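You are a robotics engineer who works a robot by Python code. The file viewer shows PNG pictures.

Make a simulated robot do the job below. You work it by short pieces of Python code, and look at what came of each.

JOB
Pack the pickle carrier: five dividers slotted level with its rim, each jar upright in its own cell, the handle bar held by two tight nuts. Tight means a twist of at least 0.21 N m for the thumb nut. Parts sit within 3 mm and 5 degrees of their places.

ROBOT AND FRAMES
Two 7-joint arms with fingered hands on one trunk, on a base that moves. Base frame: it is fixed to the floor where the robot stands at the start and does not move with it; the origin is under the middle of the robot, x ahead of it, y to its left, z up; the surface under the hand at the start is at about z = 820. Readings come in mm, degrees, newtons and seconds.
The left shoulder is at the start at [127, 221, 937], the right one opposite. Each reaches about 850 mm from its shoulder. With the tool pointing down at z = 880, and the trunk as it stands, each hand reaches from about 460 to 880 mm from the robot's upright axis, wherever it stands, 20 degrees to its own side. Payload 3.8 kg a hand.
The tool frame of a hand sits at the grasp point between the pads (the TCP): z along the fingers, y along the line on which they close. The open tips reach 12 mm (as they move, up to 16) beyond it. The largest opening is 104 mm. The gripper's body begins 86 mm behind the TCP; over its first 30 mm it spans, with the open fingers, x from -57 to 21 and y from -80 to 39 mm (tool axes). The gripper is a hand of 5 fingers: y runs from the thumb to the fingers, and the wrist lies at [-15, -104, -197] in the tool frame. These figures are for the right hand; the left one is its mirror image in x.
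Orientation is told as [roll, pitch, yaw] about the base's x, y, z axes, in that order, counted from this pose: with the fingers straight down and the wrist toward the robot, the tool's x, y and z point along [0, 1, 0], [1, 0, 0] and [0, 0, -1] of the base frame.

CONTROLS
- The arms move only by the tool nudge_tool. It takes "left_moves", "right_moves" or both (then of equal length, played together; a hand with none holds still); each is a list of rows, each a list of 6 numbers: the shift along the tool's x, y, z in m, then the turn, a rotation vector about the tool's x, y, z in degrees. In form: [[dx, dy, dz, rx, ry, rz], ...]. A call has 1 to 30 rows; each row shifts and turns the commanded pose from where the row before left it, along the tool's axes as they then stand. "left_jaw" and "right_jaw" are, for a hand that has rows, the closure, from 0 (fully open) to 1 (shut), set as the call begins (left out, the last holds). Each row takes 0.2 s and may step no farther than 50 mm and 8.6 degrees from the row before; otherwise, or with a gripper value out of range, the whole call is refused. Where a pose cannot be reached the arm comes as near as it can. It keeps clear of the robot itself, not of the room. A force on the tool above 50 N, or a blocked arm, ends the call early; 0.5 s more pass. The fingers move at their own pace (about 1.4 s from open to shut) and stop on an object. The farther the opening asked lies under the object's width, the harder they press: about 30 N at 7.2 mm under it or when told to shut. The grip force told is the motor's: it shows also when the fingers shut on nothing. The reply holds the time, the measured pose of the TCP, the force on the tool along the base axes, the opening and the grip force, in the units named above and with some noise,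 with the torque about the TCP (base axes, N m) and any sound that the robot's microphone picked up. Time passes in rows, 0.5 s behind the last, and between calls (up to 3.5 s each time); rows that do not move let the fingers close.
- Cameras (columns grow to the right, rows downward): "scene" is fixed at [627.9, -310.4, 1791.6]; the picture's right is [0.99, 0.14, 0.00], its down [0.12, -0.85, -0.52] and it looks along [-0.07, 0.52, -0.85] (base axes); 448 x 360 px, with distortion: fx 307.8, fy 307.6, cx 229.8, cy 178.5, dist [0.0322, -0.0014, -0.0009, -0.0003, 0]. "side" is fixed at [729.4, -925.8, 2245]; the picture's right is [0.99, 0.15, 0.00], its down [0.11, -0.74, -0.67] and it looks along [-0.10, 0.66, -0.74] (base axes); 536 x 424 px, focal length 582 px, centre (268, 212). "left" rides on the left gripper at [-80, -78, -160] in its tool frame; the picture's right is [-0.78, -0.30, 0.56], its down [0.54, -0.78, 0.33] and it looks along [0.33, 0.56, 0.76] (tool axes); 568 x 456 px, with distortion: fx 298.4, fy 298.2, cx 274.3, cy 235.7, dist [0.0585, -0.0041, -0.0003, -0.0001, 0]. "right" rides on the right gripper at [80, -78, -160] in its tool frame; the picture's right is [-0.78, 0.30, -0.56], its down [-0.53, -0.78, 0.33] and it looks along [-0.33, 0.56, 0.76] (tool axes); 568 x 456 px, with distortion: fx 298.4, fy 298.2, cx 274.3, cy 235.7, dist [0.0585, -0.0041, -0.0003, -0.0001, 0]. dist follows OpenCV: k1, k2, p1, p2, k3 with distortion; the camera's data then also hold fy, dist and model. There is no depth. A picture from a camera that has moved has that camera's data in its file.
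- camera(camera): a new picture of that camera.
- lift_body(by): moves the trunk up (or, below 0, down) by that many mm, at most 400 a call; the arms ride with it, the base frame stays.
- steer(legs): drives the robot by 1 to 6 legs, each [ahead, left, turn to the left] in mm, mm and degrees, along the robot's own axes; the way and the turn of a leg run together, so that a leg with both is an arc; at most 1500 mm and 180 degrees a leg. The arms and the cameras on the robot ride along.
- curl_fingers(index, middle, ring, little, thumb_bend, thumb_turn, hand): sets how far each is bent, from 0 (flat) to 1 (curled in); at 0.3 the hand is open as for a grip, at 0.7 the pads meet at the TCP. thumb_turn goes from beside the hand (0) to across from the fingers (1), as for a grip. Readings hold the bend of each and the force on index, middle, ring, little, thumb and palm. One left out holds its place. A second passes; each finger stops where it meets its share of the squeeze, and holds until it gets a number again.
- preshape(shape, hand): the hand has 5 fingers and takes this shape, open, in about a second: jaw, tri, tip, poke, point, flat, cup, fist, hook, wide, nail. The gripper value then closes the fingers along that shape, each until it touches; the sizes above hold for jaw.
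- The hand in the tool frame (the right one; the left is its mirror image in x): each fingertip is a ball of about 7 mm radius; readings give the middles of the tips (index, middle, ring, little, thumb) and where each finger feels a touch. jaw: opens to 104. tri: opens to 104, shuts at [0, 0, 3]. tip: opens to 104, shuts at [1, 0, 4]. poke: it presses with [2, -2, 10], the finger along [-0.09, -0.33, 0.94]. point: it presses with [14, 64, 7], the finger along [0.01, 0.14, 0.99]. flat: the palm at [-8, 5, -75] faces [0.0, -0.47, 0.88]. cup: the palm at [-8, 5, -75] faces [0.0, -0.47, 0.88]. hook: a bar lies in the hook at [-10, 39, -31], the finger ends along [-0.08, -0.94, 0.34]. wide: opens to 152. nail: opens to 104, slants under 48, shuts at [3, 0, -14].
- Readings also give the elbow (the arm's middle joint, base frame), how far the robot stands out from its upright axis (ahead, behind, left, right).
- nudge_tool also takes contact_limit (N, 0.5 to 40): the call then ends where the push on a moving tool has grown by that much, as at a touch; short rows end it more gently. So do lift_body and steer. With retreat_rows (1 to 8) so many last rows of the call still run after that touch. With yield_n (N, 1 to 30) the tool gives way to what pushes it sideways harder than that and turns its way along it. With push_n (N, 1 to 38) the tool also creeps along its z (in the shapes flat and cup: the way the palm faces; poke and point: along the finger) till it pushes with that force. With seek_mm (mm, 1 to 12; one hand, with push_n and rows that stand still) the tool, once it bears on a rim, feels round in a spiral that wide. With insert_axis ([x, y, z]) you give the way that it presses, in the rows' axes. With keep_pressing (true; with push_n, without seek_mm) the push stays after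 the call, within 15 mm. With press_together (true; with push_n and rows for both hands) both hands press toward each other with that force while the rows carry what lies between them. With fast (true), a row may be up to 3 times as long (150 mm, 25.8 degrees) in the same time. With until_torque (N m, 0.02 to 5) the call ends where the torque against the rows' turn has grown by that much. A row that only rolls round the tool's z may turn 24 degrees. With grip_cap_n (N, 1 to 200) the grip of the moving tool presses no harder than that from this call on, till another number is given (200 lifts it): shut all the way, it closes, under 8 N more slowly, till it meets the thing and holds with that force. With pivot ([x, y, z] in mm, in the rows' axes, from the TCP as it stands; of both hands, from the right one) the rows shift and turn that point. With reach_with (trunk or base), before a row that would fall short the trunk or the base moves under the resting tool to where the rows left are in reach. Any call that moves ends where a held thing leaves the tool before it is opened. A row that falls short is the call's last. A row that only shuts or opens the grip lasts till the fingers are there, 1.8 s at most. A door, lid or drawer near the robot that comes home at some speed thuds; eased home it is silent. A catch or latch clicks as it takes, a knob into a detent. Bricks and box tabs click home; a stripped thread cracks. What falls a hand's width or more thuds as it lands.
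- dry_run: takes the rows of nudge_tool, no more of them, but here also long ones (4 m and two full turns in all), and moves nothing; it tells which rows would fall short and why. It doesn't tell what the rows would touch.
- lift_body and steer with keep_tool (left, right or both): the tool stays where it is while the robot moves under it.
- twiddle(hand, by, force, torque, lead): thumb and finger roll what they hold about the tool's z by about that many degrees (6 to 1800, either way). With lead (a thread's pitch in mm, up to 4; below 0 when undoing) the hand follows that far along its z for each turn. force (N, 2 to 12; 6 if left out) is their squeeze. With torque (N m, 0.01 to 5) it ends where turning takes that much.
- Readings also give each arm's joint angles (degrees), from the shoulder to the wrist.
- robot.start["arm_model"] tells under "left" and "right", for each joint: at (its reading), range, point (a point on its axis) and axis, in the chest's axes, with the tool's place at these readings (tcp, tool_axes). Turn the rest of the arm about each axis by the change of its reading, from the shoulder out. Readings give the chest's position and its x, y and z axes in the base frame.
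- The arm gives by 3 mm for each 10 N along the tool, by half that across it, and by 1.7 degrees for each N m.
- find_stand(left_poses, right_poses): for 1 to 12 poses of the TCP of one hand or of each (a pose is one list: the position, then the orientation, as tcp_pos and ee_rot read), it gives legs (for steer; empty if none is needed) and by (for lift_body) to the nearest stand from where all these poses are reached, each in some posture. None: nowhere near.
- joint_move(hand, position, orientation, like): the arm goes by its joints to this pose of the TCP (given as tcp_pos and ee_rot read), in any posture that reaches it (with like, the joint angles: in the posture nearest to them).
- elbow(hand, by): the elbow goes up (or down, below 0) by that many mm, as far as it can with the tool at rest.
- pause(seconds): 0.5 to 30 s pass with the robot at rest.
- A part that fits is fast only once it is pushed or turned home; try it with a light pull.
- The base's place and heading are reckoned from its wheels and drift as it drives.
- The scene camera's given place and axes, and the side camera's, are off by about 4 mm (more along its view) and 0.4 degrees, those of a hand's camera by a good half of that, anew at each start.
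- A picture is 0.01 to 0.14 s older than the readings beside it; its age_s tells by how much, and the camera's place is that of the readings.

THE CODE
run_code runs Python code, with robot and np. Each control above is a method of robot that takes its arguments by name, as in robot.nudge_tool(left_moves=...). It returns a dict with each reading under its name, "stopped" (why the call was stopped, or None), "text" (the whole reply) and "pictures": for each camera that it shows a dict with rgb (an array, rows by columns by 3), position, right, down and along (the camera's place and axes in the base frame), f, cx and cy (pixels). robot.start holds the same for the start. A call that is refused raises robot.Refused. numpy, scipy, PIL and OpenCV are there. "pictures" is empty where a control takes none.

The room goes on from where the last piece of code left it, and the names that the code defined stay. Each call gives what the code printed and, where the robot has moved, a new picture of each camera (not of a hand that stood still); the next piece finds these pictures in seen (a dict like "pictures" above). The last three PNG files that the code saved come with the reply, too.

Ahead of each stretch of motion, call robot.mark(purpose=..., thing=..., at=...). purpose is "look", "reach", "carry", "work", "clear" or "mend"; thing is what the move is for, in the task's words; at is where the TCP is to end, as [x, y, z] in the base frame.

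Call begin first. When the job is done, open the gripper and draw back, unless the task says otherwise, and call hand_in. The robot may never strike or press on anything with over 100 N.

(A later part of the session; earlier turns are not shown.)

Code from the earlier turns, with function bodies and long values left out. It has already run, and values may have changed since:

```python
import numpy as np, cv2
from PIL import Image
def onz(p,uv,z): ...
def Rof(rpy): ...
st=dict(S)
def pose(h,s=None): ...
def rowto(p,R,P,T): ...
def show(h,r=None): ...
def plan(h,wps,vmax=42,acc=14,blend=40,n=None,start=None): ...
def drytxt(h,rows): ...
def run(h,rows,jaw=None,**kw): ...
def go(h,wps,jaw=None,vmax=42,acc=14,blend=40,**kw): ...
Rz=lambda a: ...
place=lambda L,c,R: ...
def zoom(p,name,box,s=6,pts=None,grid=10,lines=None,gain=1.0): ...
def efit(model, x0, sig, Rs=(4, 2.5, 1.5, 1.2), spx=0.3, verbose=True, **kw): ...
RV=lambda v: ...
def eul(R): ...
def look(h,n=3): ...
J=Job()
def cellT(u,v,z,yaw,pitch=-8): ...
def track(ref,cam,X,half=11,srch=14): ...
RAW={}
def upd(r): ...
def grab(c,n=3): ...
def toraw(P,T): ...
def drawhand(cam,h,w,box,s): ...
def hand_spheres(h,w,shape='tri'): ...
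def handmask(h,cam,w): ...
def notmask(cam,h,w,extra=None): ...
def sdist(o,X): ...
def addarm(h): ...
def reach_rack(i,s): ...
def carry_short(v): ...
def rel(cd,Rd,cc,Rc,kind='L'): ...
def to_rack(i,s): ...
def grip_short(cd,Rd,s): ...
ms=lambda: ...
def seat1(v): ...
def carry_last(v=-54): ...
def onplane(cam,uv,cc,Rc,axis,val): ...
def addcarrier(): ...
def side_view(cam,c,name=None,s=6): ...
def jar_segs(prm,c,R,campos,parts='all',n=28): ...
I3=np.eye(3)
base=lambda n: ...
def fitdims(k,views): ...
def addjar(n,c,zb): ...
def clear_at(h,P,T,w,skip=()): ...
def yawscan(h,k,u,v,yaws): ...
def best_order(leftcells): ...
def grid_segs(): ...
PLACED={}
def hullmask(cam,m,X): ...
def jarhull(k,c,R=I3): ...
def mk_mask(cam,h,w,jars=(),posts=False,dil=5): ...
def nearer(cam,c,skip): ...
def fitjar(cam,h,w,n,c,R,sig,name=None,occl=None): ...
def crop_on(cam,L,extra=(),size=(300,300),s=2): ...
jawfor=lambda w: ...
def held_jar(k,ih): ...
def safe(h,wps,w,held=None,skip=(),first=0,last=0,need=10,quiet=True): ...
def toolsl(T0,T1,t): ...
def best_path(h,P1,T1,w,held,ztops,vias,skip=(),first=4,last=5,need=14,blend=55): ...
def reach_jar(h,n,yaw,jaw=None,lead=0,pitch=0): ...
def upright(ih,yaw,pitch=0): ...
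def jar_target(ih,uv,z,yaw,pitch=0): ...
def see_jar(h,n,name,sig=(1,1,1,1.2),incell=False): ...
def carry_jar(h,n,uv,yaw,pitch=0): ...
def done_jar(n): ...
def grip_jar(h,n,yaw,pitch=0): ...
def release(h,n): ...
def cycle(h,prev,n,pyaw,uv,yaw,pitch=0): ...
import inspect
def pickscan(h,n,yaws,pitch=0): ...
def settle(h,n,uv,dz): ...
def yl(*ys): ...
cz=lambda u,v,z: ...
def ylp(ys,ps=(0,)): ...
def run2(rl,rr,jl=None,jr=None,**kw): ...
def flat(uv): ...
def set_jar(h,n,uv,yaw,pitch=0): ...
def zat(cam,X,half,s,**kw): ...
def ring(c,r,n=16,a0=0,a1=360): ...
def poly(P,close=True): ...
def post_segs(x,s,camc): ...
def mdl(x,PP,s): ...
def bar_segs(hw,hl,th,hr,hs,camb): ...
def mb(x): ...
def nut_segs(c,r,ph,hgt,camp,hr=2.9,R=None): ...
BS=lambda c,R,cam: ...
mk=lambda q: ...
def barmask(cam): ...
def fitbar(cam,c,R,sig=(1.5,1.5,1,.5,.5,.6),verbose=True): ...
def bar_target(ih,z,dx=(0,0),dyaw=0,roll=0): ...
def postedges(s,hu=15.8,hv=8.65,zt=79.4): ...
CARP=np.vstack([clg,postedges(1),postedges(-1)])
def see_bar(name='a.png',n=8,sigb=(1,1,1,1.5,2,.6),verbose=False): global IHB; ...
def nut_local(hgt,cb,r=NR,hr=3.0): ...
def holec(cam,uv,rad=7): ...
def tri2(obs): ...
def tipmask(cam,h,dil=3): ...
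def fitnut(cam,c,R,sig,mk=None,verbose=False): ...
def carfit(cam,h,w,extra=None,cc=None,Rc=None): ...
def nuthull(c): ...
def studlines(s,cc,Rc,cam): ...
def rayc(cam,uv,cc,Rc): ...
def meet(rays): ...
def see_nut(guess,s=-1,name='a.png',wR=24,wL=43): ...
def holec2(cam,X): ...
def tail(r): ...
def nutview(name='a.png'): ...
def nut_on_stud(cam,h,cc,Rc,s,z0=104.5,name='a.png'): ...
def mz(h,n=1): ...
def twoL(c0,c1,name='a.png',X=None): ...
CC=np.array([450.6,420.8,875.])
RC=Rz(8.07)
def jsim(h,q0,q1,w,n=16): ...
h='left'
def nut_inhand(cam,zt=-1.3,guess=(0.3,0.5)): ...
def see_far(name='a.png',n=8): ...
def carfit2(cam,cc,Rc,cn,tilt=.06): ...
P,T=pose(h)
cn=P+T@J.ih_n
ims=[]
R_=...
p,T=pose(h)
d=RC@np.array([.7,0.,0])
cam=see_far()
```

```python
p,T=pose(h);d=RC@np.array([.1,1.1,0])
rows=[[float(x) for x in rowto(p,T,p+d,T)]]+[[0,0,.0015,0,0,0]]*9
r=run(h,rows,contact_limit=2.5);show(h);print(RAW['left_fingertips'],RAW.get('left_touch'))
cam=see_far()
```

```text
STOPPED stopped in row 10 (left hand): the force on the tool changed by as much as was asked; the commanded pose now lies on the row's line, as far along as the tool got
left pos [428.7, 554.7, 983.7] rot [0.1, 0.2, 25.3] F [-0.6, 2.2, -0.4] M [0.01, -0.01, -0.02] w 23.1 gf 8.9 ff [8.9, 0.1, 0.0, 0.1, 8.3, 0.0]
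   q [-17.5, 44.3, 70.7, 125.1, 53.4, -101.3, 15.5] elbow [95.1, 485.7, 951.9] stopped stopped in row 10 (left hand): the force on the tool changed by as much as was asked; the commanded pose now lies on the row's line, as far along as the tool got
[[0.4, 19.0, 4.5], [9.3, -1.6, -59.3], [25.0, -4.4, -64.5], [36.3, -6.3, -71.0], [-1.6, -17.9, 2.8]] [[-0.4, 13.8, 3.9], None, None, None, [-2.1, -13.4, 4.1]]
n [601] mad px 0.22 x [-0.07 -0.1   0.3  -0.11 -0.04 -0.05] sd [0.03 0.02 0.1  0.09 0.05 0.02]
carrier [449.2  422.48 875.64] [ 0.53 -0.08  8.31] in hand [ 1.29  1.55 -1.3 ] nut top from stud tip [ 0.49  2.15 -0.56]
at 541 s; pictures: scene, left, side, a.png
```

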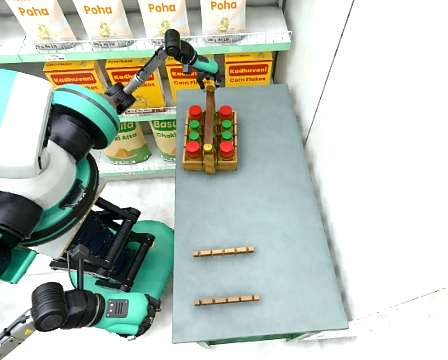

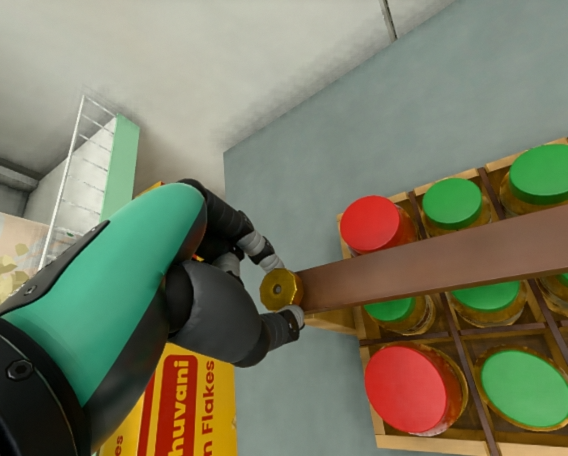

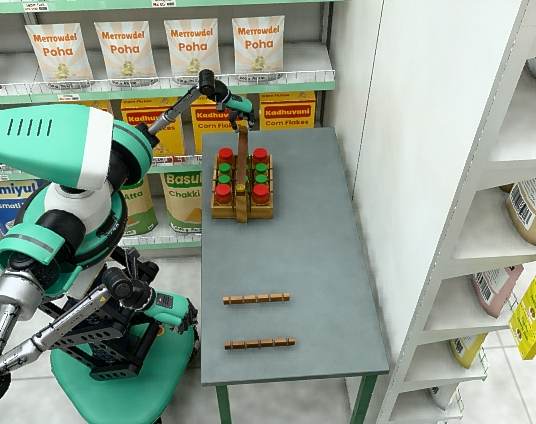

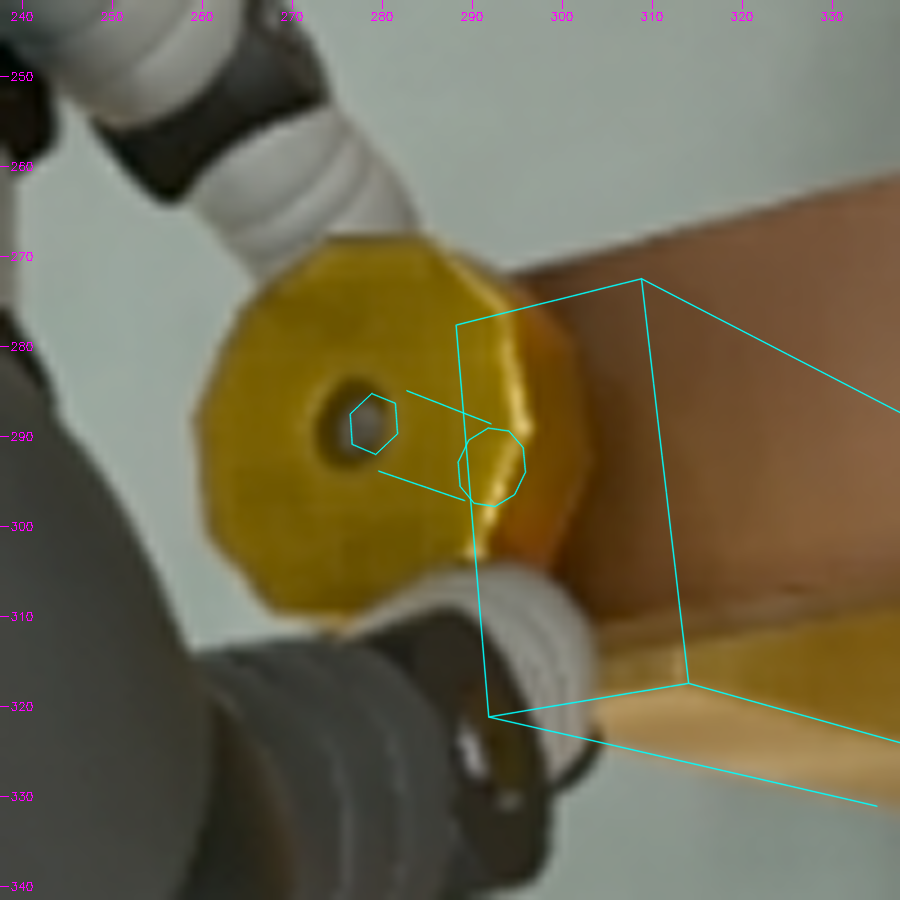

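```python
robot.mark(purpose='work',thing='thumb nut',at=(pose(h)[0]-[0,0,4]).round().tolist())
camW0=cam;p0=pose(h)[0]
r=upd(robot.twiddle(hand='left',by=1080,force=6,lead=1.0));tail(r);print(r['stopped']);show(h);print(RAW['left_fingertips'])
cam=look(h,8);print(pose(h)[0]-p0)
Image.fromarray(np.hstack([zoom(c,None,(240,250,320,330),9,gain=1.4) for c in (camW0,cam)])).save('a.png')
```

```text
['t: 600.6', 'fingers rolled: 1079.0', 'strokes: 30']
None
left pos [429.9, 554.2, 980.6] rot [-0.0, -0.2, 25.4] F [0.6, -0.4, -0.6] M [-0.02, -0.01, 0.0] w 30.4 gf 0.1 ff [0.0, 0.0, 0.0, 0.1, 0.0, 0.0]
   q [-17.6, 43.6, 70.6, 125.4, 53.1, -100.7, 15.3] elbow [95.7, 484.6, 950.7] stopped None
[[-0.4, 23.0, 3.8], [8.5, -2.2, -51.9], [24.8, -6.3, -58.6], [37.0, -6.7, -66.0], [-0.7, -22.3, 3.7]]
[ 0.41 -1.04 -3.05]
at 601 s; pictures: scene, left, side, a.png
```

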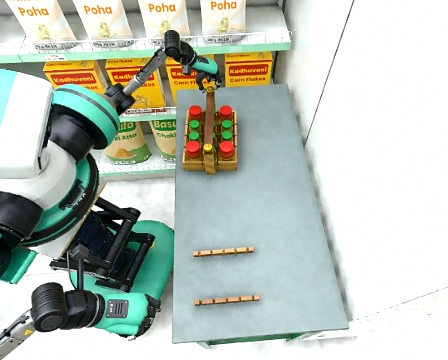

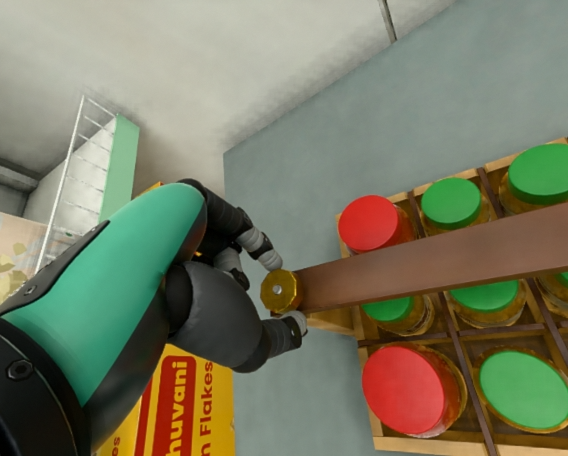

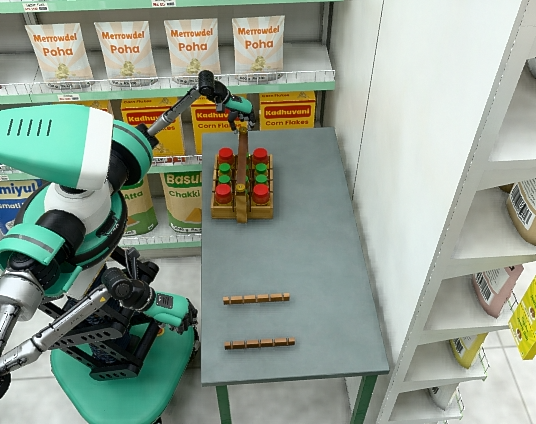

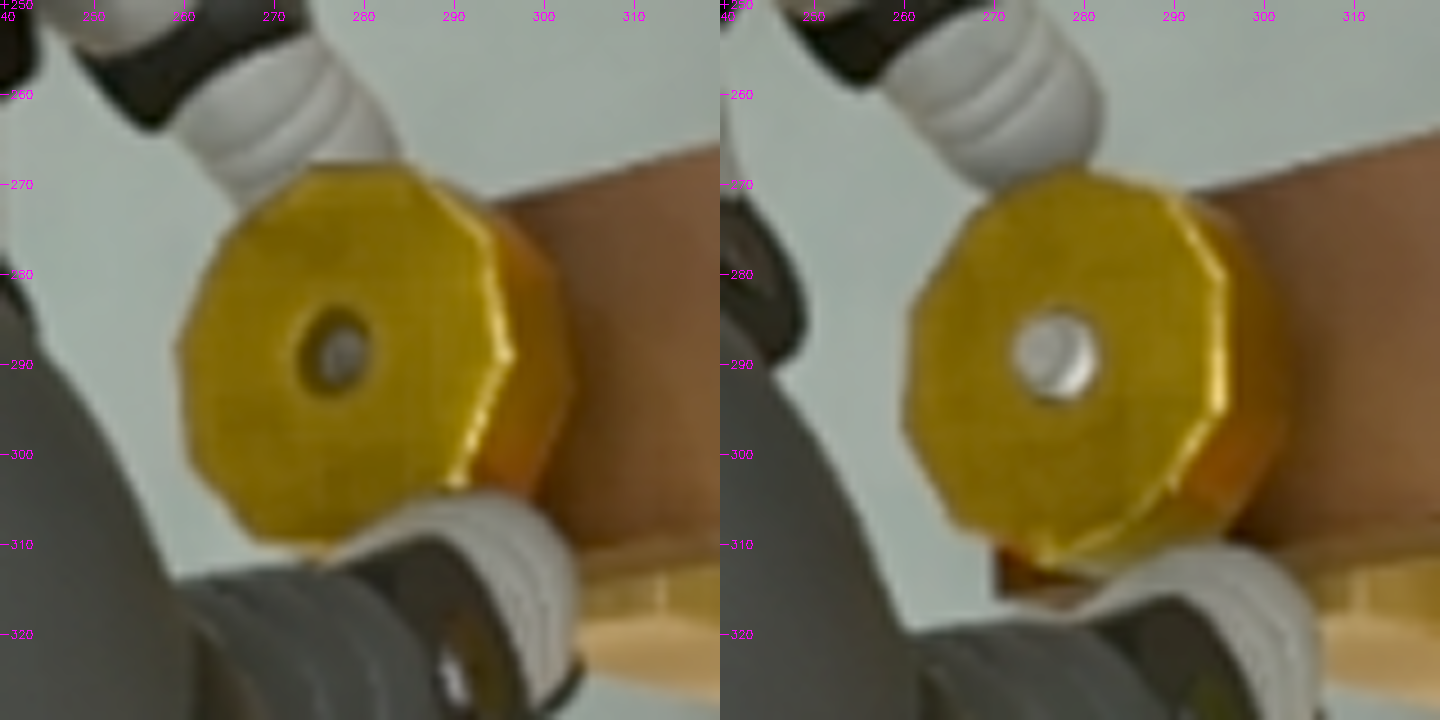

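```python
d=drytxt(h,[[0,0,0,0,0,7.]]*10);print(d)
if d.startswith('every'):
    run(h,[[0.0003,0.0008,.001,0,0,0]])
    r=upd(robot.twiddle(hand='left',by=720,force=12,torque=0.27,lead=1.0));tail(r);print(r['stopped']);show(h);print(RAW['left_fingertips'])
cam=look(h,8);print(pose(h)[0]-p0)
Image.fromarray(np.hstack([zoom(c,None,(240,250,320,330),9,gain=1.4) for c in (camW0,cam)])).save('a.png')
```

```text
every row is in reach
['t: 658.1', 'fingers rolled: 329.0', 'strokes: 11', 'stopped: the grip shut on nothing']
the grip shut on nothing
left pos [442.9, 565.3, 981.9] rot [1.5, -0.4, -35.4] F [1.6, 0.9, -0.5] M [-0.03, -0.01, 0.04] w 1.1 gf 7.1 ff [0.0, 0.0, 0.1, 0.0, 0.0, 0.0]
   q [-37.9, 57.7, 78.6, 98.7, 98.2, -91.4, -44.9] elbow [85.7, 526.5, 1035.0] stopped the grip shut on nothing
[[-1.4, 0.2, 2.8], [9.1, -2.6, -58.5], [24.4, -4.7, -64.9], [36.9, -4.8, -71.8], [1.8, -10.4, 2.5]]
[12.8   9.9  -1.34]
at 658 s; pictures: scene, left, side, a.png
```

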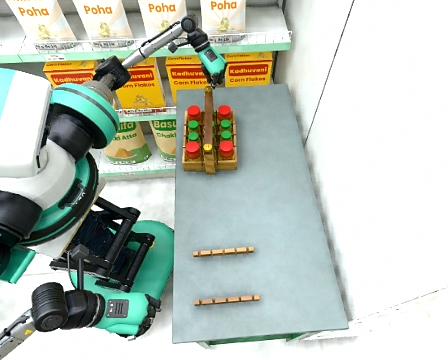

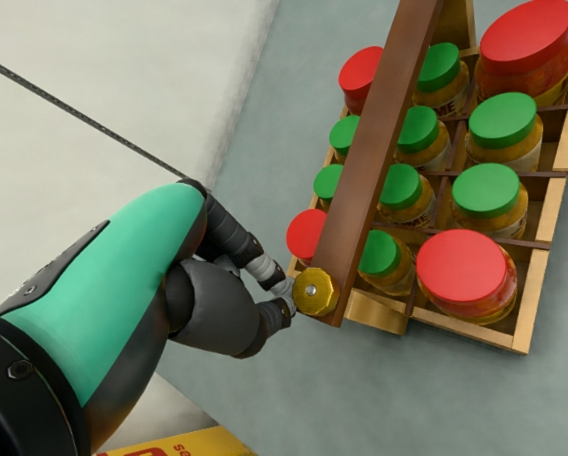

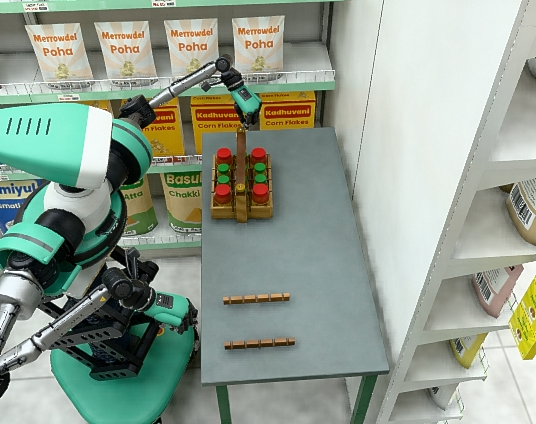

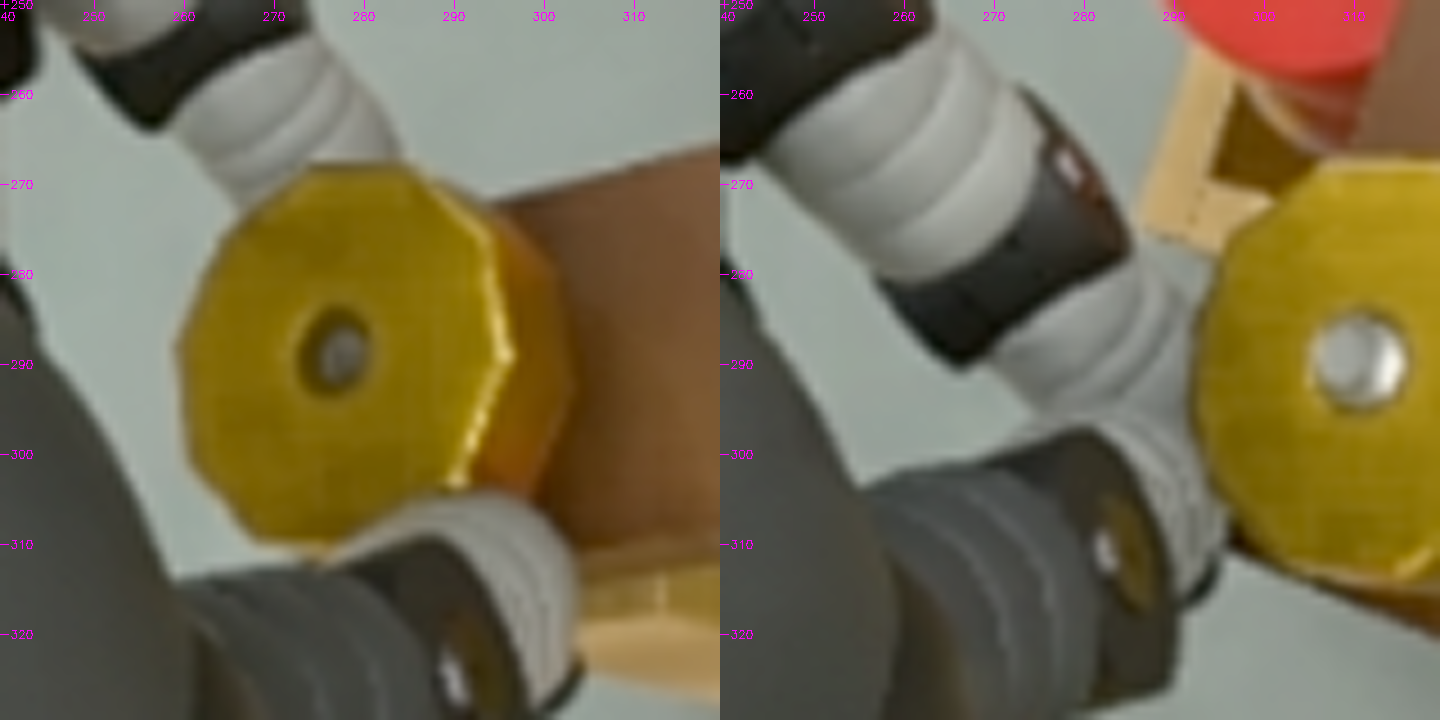

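```python
cam=look(h,10);cn=CC+RC@[0,135,106]
m_=None
J.cL,J.RL=carfit(cam,'left',2,[nuthull(cn)],J.cL+[-1,0,0],J.RL);J.cL,J.RL=carfit(cam,'left',2,[nuthull(cn)],J.cL,J.RL);print(J.cL,eul(J.RL))
src=inspect.getsource(nut_on_stud).replace("z0=104.5,name='a.png'","z0=104.5,name='a.png',uv=None").replace("    x=efit(lambda x:[(cam,ring(tip+","    if uv is not None: tip=np.ravel(onz(cam,np.array(uv,float),tip[2]))\n    x=efit(lambda x:[(cam,ring(tip+");exec(src)
c1,ph=nut_on_stud(cam,'left',J.cL,J.RL,1,uv=(309.0,289.0));P,T=pose(h);print(P,T.T@(c1-P),J.RL.T@(c1-J.cL))
zoom(cam,'b.png',(250,0,568,400),3,lines=list(place(CARP,J.cL,J.RL)))
```

```text
n [531] mad px 0.17 x [ 0.11  0.15 -0.42 -0.37  0.42  0.24] sd [0.01 0.03 0.11 0.04 0.06 0.01]
n [532] mad px 0.19 x [ 0.06  0.15  0.73  0.16 -0.26 -0.01] sd [0.02 0.03 0.15 0.05 0.08 0.01]
[445.49 422.53 875.58] [ 0.18 -0.39  9.83]
tip shift [-0.14 -0.1 ]
n [74] mad px 0.30 x [ 0.26 -4.37] sd [0.1  0.81]
stud stands out 1.57 vertex phase 23.5 nut top [421.54 555.25 982.13]
[441.79 565.48 981.41] [-20.05 -10.56  -1.37] [ -0.22 135.19 106.13]
at 658 s; pictures: a.png, b.png
```

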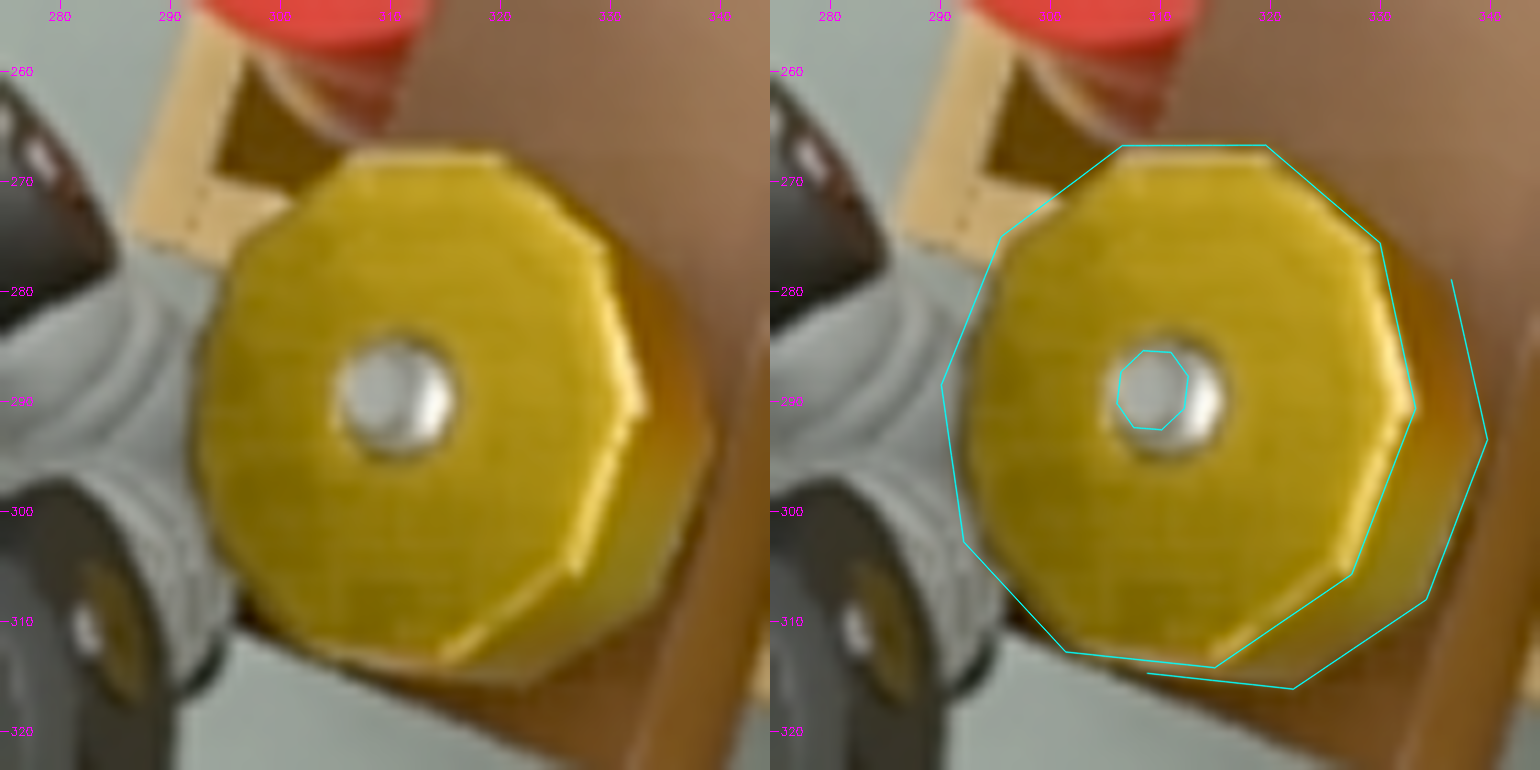

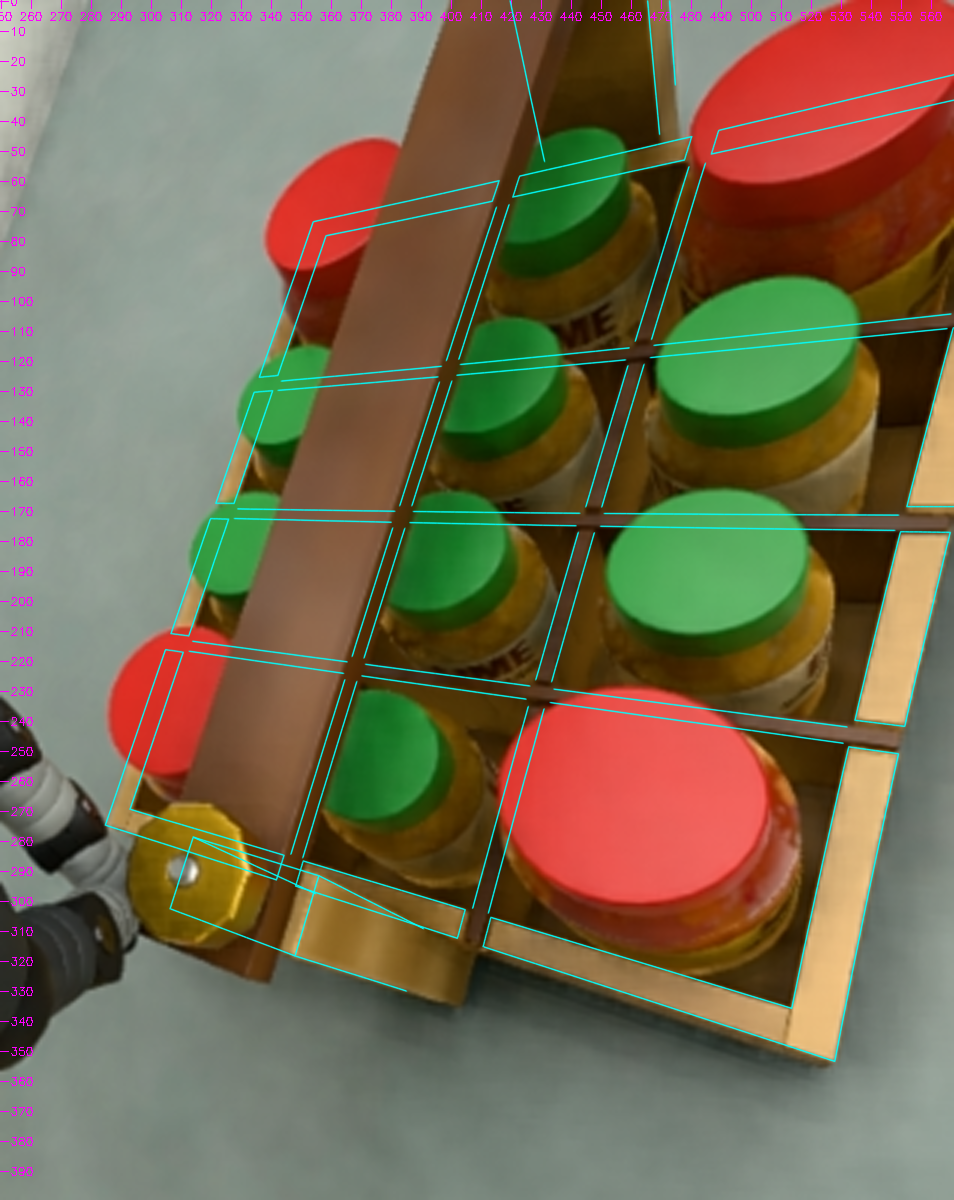

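```python
P,T=pose(h);cN=np.ravel(onz(cam,holec2(cam,c1-[0,0,.8]),981.3));print(cN,T.T@(cN-P))
def handat(yaw,off): Tt=Rof([0,0,yaw]);return cN-Tt@np.array(off,float),Tt
Pa,Ta=handat(-33,[-22,-1,-1.3]);Pb,Tb_=handat(-20,[-8,0,-1.3]);Pc,Tc=handat(4,[-4.6,0.3,-1.3])
robot.mark(purpose='mend',thing='thumb nut',at=Pc.round().tolist())
rows=plan(h,[(Pa,Ta,5),(Pb,Tb_,4),(Pc,Tc)],vmax=22,acc=7)[0];print(len(rows),drytxt(h,rows));print(np.round(np.array(rows)*[1000,1000,1000,1,1,1],1))
r=run(h,[[0.001,0,0,0,0,0]]*2+rows,jaw=jawfor(48),contact_limit=5);show(h)
r=upd(robot.curl_fingers(index=0.55,thumb_bend=0.55,thumb_turn=0.96,hand=h));mz(h)
cam=look(h,8);P,T=pose(h);cN=np.ravel(onz(cam,holec2(cam,cN),981.3));print('nut in hand',T.T@(cN-P))
Image.fromarray(zoom(cam,None,(235,235,335,345),8,gain=1.4,pts=[cN])).save('a.png')
```

```text
[421.91 555.33 981.3 ] [-19.78 -10.32  -0.53]
14 every row is in reach
[[ 0.6 -2.8  0.4  0.2 -0.4 -0.7]
 [ 1.3 -6.4  0.9  0.4 -1.  -1.6]
 [-2.7 -1.7  0.1  0.1 -0.2 -3. ]
 [-3.8 -1.  -0.  -0.   0.  -3.5]
 [-3.8 -1.2 -0.   0.  -0.  -3.5]
 [-3.2 -1.3 -0.   0.  -0.  -3.5]
 [-0.6 -0.3 -0.  -0.   0.  -3.5]
 [-0.6 -0.4 -0.  -0.   0.  -3.5]
 [-0.5 -0.4 -0.  -0.   0.  -3.5]
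 [-0.5 -0.4 -0.   0.  -0.  -3.5]
 [-0.5 -0.5 -0.   0.  -0.  -3.5]
 [-0.4 -0.4 -0.   0.  -0.  -3. ]
 [-0.2 -0.3 -0.   0.  -0.  -1.9]
 [-0.1 -0.1 -0.   0.  -0.  -0.8]]
left pos [422.8, 562.9, 980.7] rot [-0.3, 0.1, 4.0] F [-0.2, 0.3, -0.5] M [-0.02, 0.01, -0.01] w 47.0 gf 0.0 ff [0.0, 0.0, 0.0, 0.0, 0.0, 0.1]
   q [-41.6, 47.3, 83.0, 117.8, 78.0, -84.7, -2.7] elbow [37.4, 502.8, 1013.5] stopped None
left M [-0.03, -0.01, 0.02] F [0.3, -0.7, 0.0] ff [0.1, 0.1, 0.1, 0.0, 0.1, 0.0] bend [0.55, 0.93, 0.95, 0.96, 0.54, 0.98] tips [-5.8, 27.2, 3.1] [9.3, -3.4, -48.5] [-5.2, -27.5, 2.7] [[-0.4, 13.8, 3.9], None, None, None, [-2.1, -13.4, 4.1]]
nut in hand [-7.2  -0.72 -1.86]
at 664 s; pictures: scene, left, side, a.png
```

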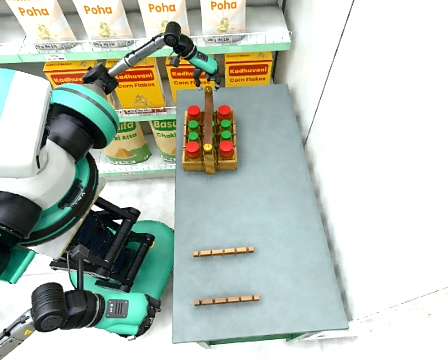

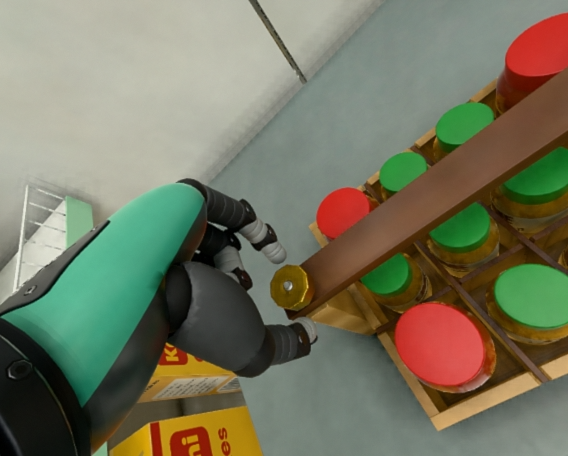

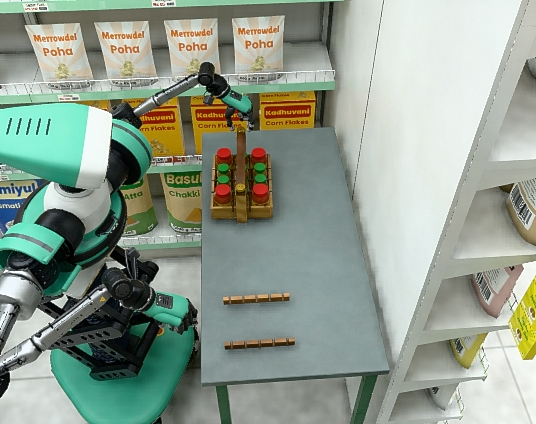

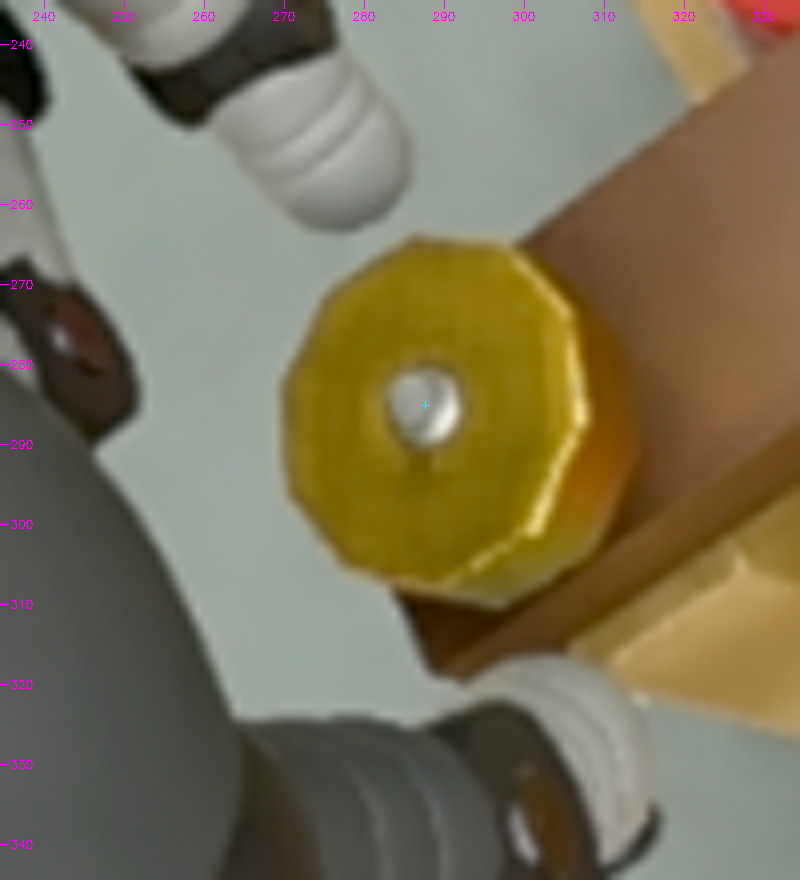

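```python
run(h,[[-.0024,-.0007,0,0,0,0]],grip_cap_n=30);mz(h)
cam=look(h,6);P,T=pose(h);cN=np.ravel(onz(cam,holec2(cam,cN),981.3));print('nut in hand',T.T@(cN-P))
r=upd(robot.curl_fingers(index=0.72,thumb_bend=0.72,hand=h));mz(h)
camK0=look(h,6)
r=upd(robot.curl_fingers(thumb_turn=1.0,hand=h));mz(h);tail(r)
camK1=look(h,6)
Image.fromarray(np.hstack([zoom(c,None,(240,245,330,335),8,gain=1.4) for c in (camK0,camK1)])).save('a.png')
```

```text
left M [-0.01, -0.01, 0.0] F [0.3, -0.4, -0.2] ff [0.0, 0.0, 0.0, 0.1, 0.0, 0.0] bend [0.55, 0.93, 0.95, 0.96, 0.54, 0.98] tips [-5.8, 27.2, 3.1] [9.3, -3.4, -48.5] [-5.2, -27.5, 2.7] [[-0.4, 13.8, 3.9], None, None, None, [-2.1, -13.4, 4.1]]
nut in hand [-4.2   0.51 -1.45]
left M [-0.03, -0.01, 0.02] F [-11.0, -1.2, 1.9] ff [9.5, 0.0, 0.0, 0.1, 20.4, 0.1] bend [0.55, 0.93, 0.95, 0.96, 0.71, 1.0] tips [-6.3, 23.8, 5.5] [9.3, -3.4, -48.5] [-3.4, -12.8, 4.5] [[-7.0, 18.9, 5.7], None, None, None, [-4.0, -7.2, 5.2]]
left M [-0.07, -0.1, 0.17] F [-8.9, -5.0, -0.5] ff [9.8, 0.1, 0.1, 0.0, 18.0, 0.0] bend [0.56, 0.93, 0.95, 0.96, 0.67, 1.0] tips [-7.0, 22.2, 6.0] [9.3, -3.4, -48.5] [5.5, -11.7, 3.6] [[-7.5, 17.8, 6.2], None, None, None, [4.2, -7.9, 2.5]]
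['t: 666.2']
at 666 s; pictures: scene, left, side, a.png
```

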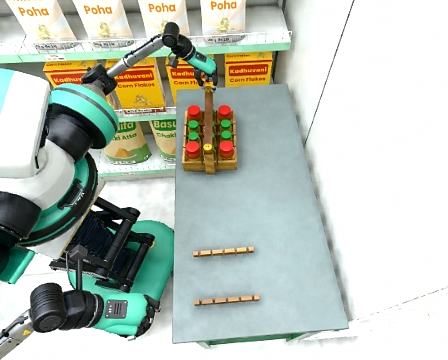

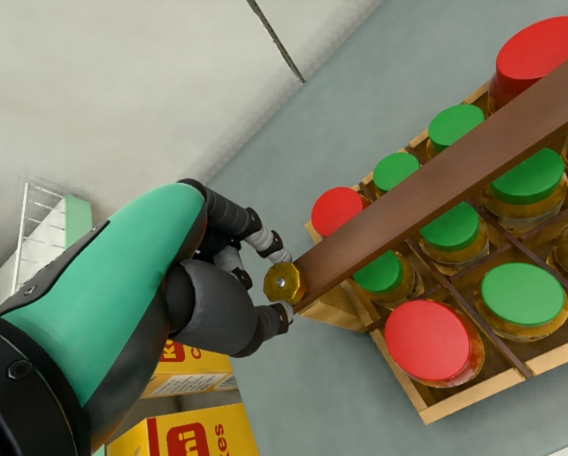

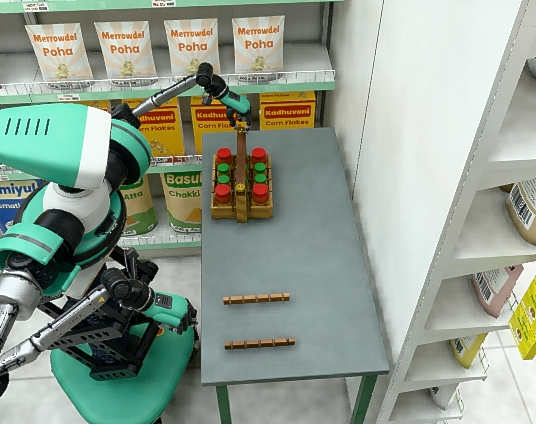

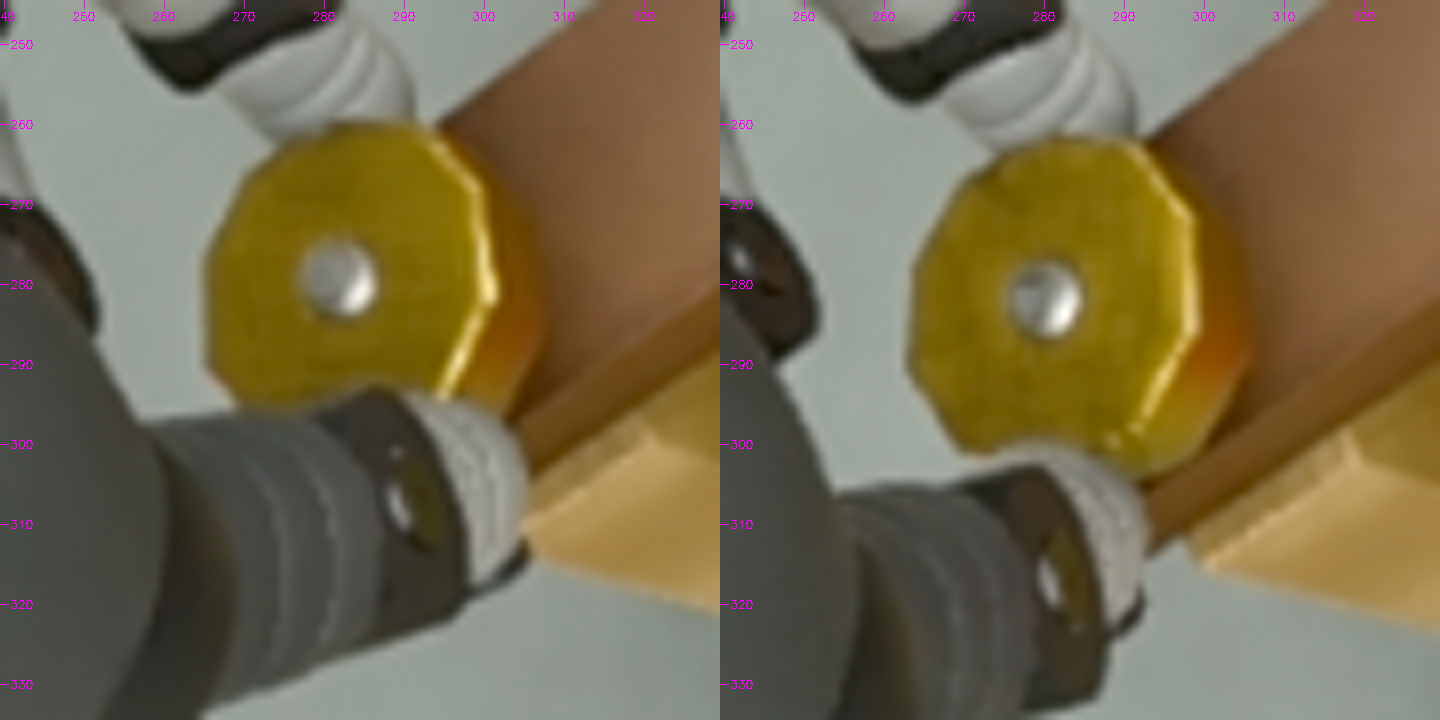

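```python
import inspect
h='left'
cam=look(h,4);show(h)
print(st[h+'_tcp_pos'],st[h+'_ee_rot'])
a=zat(cam,cN,60,7)
b=zat(camK0,cN,60,7)
Image.fromarray(np.hstack([b,a])).save('a.png')
Image.fromarray(cam['rgb']).save('b.png')
```

```text
left pos [419.56, 556.8, 980.23] rot [-0.355, -0.013, 4.341] F [-8.9, -5.0, -0.5] M [-0.07, -0.1, 0.17] w 21.8 gf 13.1 ff [9.8, 0.1, 0.1, 0.0, 18.0, 0.0]
   q [-41.6, 46.6, 83.1, 118.8, 77.9, -84.9, -2.1] elbow [38.1, 503.2, 1011.7] stopped None
[419.56, 556.8, 980.23] [-0.355, -0.013, 4.341]
at 666 s; pictures: a.png, b.png
```

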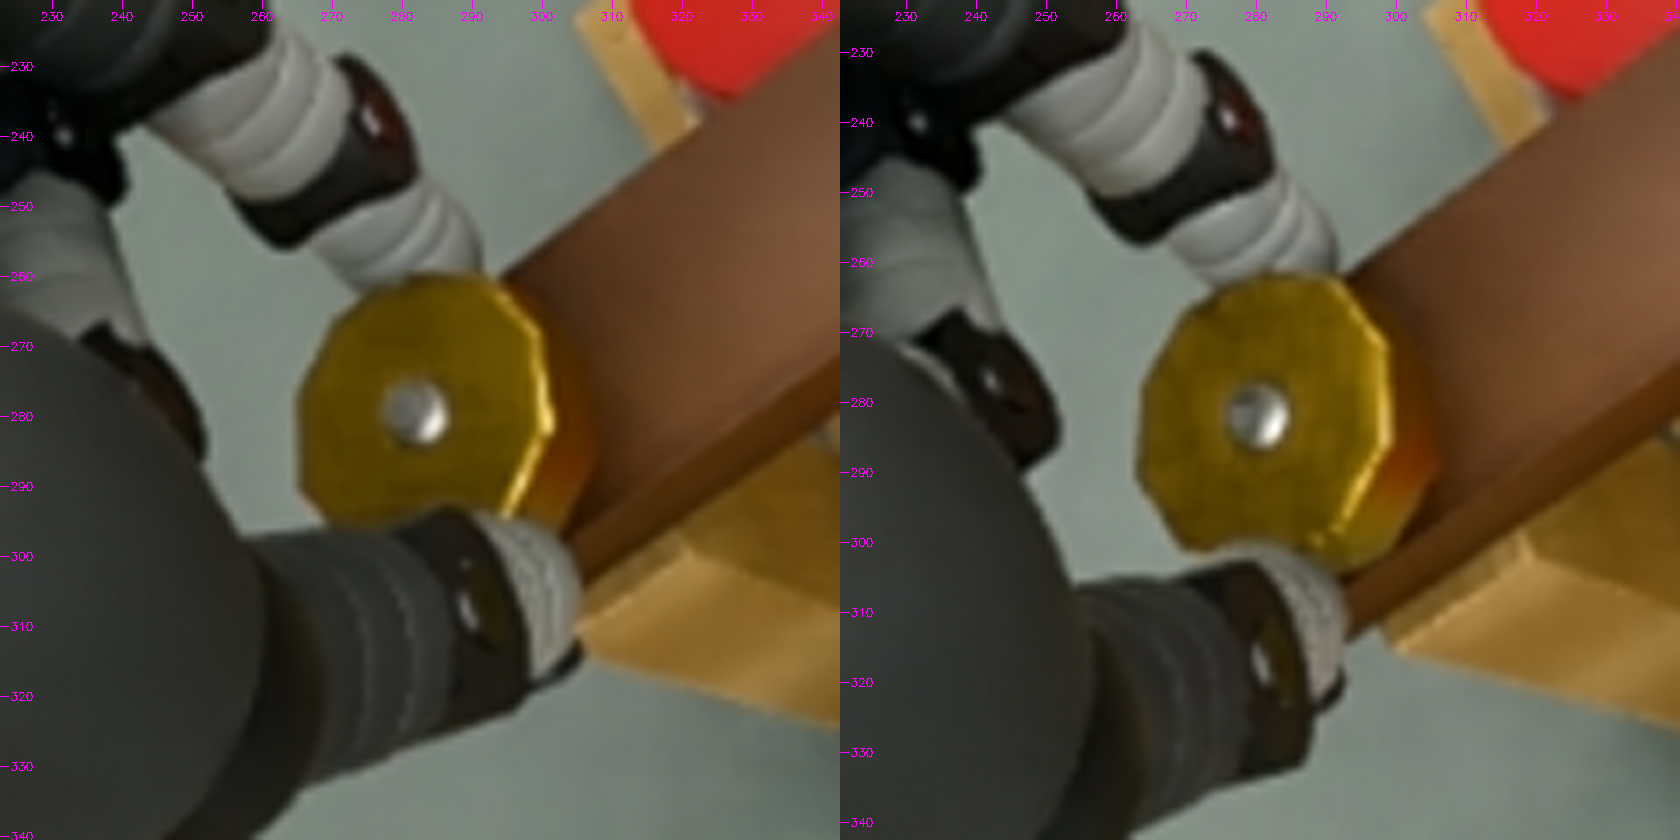

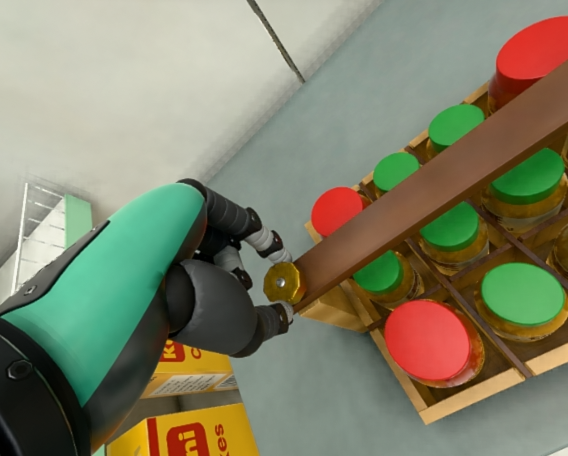

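```python
robot.mark(purpose='work',thing='far thumb nut',at=[422,555,979])
r=upd(robot.curl_fingers(index=0.50,thumb_bend=0.54,hand='left'));mz(h);show(h)
cam=look(h,4);print(st[h+'_tcp_pos'],st[h+'_ee_rot'])
camL0=cam
Image.fromarray(zat(cam,cN,60,7,pts=[cN])).save('a.png')
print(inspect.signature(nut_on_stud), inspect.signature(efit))
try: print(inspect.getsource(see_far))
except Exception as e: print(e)
```

```text
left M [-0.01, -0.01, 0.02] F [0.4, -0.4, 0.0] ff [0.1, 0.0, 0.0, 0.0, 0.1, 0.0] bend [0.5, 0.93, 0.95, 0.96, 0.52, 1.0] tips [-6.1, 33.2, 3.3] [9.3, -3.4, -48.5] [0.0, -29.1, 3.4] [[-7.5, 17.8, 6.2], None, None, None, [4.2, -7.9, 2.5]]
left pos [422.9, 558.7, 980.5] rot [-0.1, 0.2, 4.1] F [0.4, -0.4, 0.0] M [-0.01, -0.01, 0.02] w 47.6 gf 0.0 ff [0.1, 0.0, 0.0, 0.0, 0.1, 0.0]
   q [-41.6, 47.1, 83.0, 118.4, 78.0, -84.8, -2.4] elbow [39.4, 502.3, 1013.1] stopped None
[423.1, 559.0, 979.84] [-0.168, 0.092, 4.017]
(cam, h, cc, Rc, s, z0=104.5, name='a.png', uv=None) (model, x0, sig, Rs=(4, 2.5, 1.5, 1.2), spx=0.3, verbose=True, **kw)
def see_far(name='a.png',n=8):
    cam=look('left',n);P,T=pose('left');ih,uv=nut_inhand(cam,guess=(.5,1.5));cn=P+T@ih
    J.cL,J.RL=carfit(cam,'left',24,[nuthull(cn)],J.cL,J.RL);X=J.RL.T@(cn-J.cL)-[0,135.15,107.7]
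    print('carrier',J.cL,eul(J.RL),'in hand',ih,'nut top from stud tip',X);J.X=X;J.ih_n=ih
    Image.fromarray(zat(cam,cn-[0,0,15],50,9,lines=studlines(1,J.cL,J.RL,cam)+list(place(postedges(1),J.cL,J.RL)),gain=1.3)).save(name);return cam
at 667 s; pictures: scene, left, side, a.png
```

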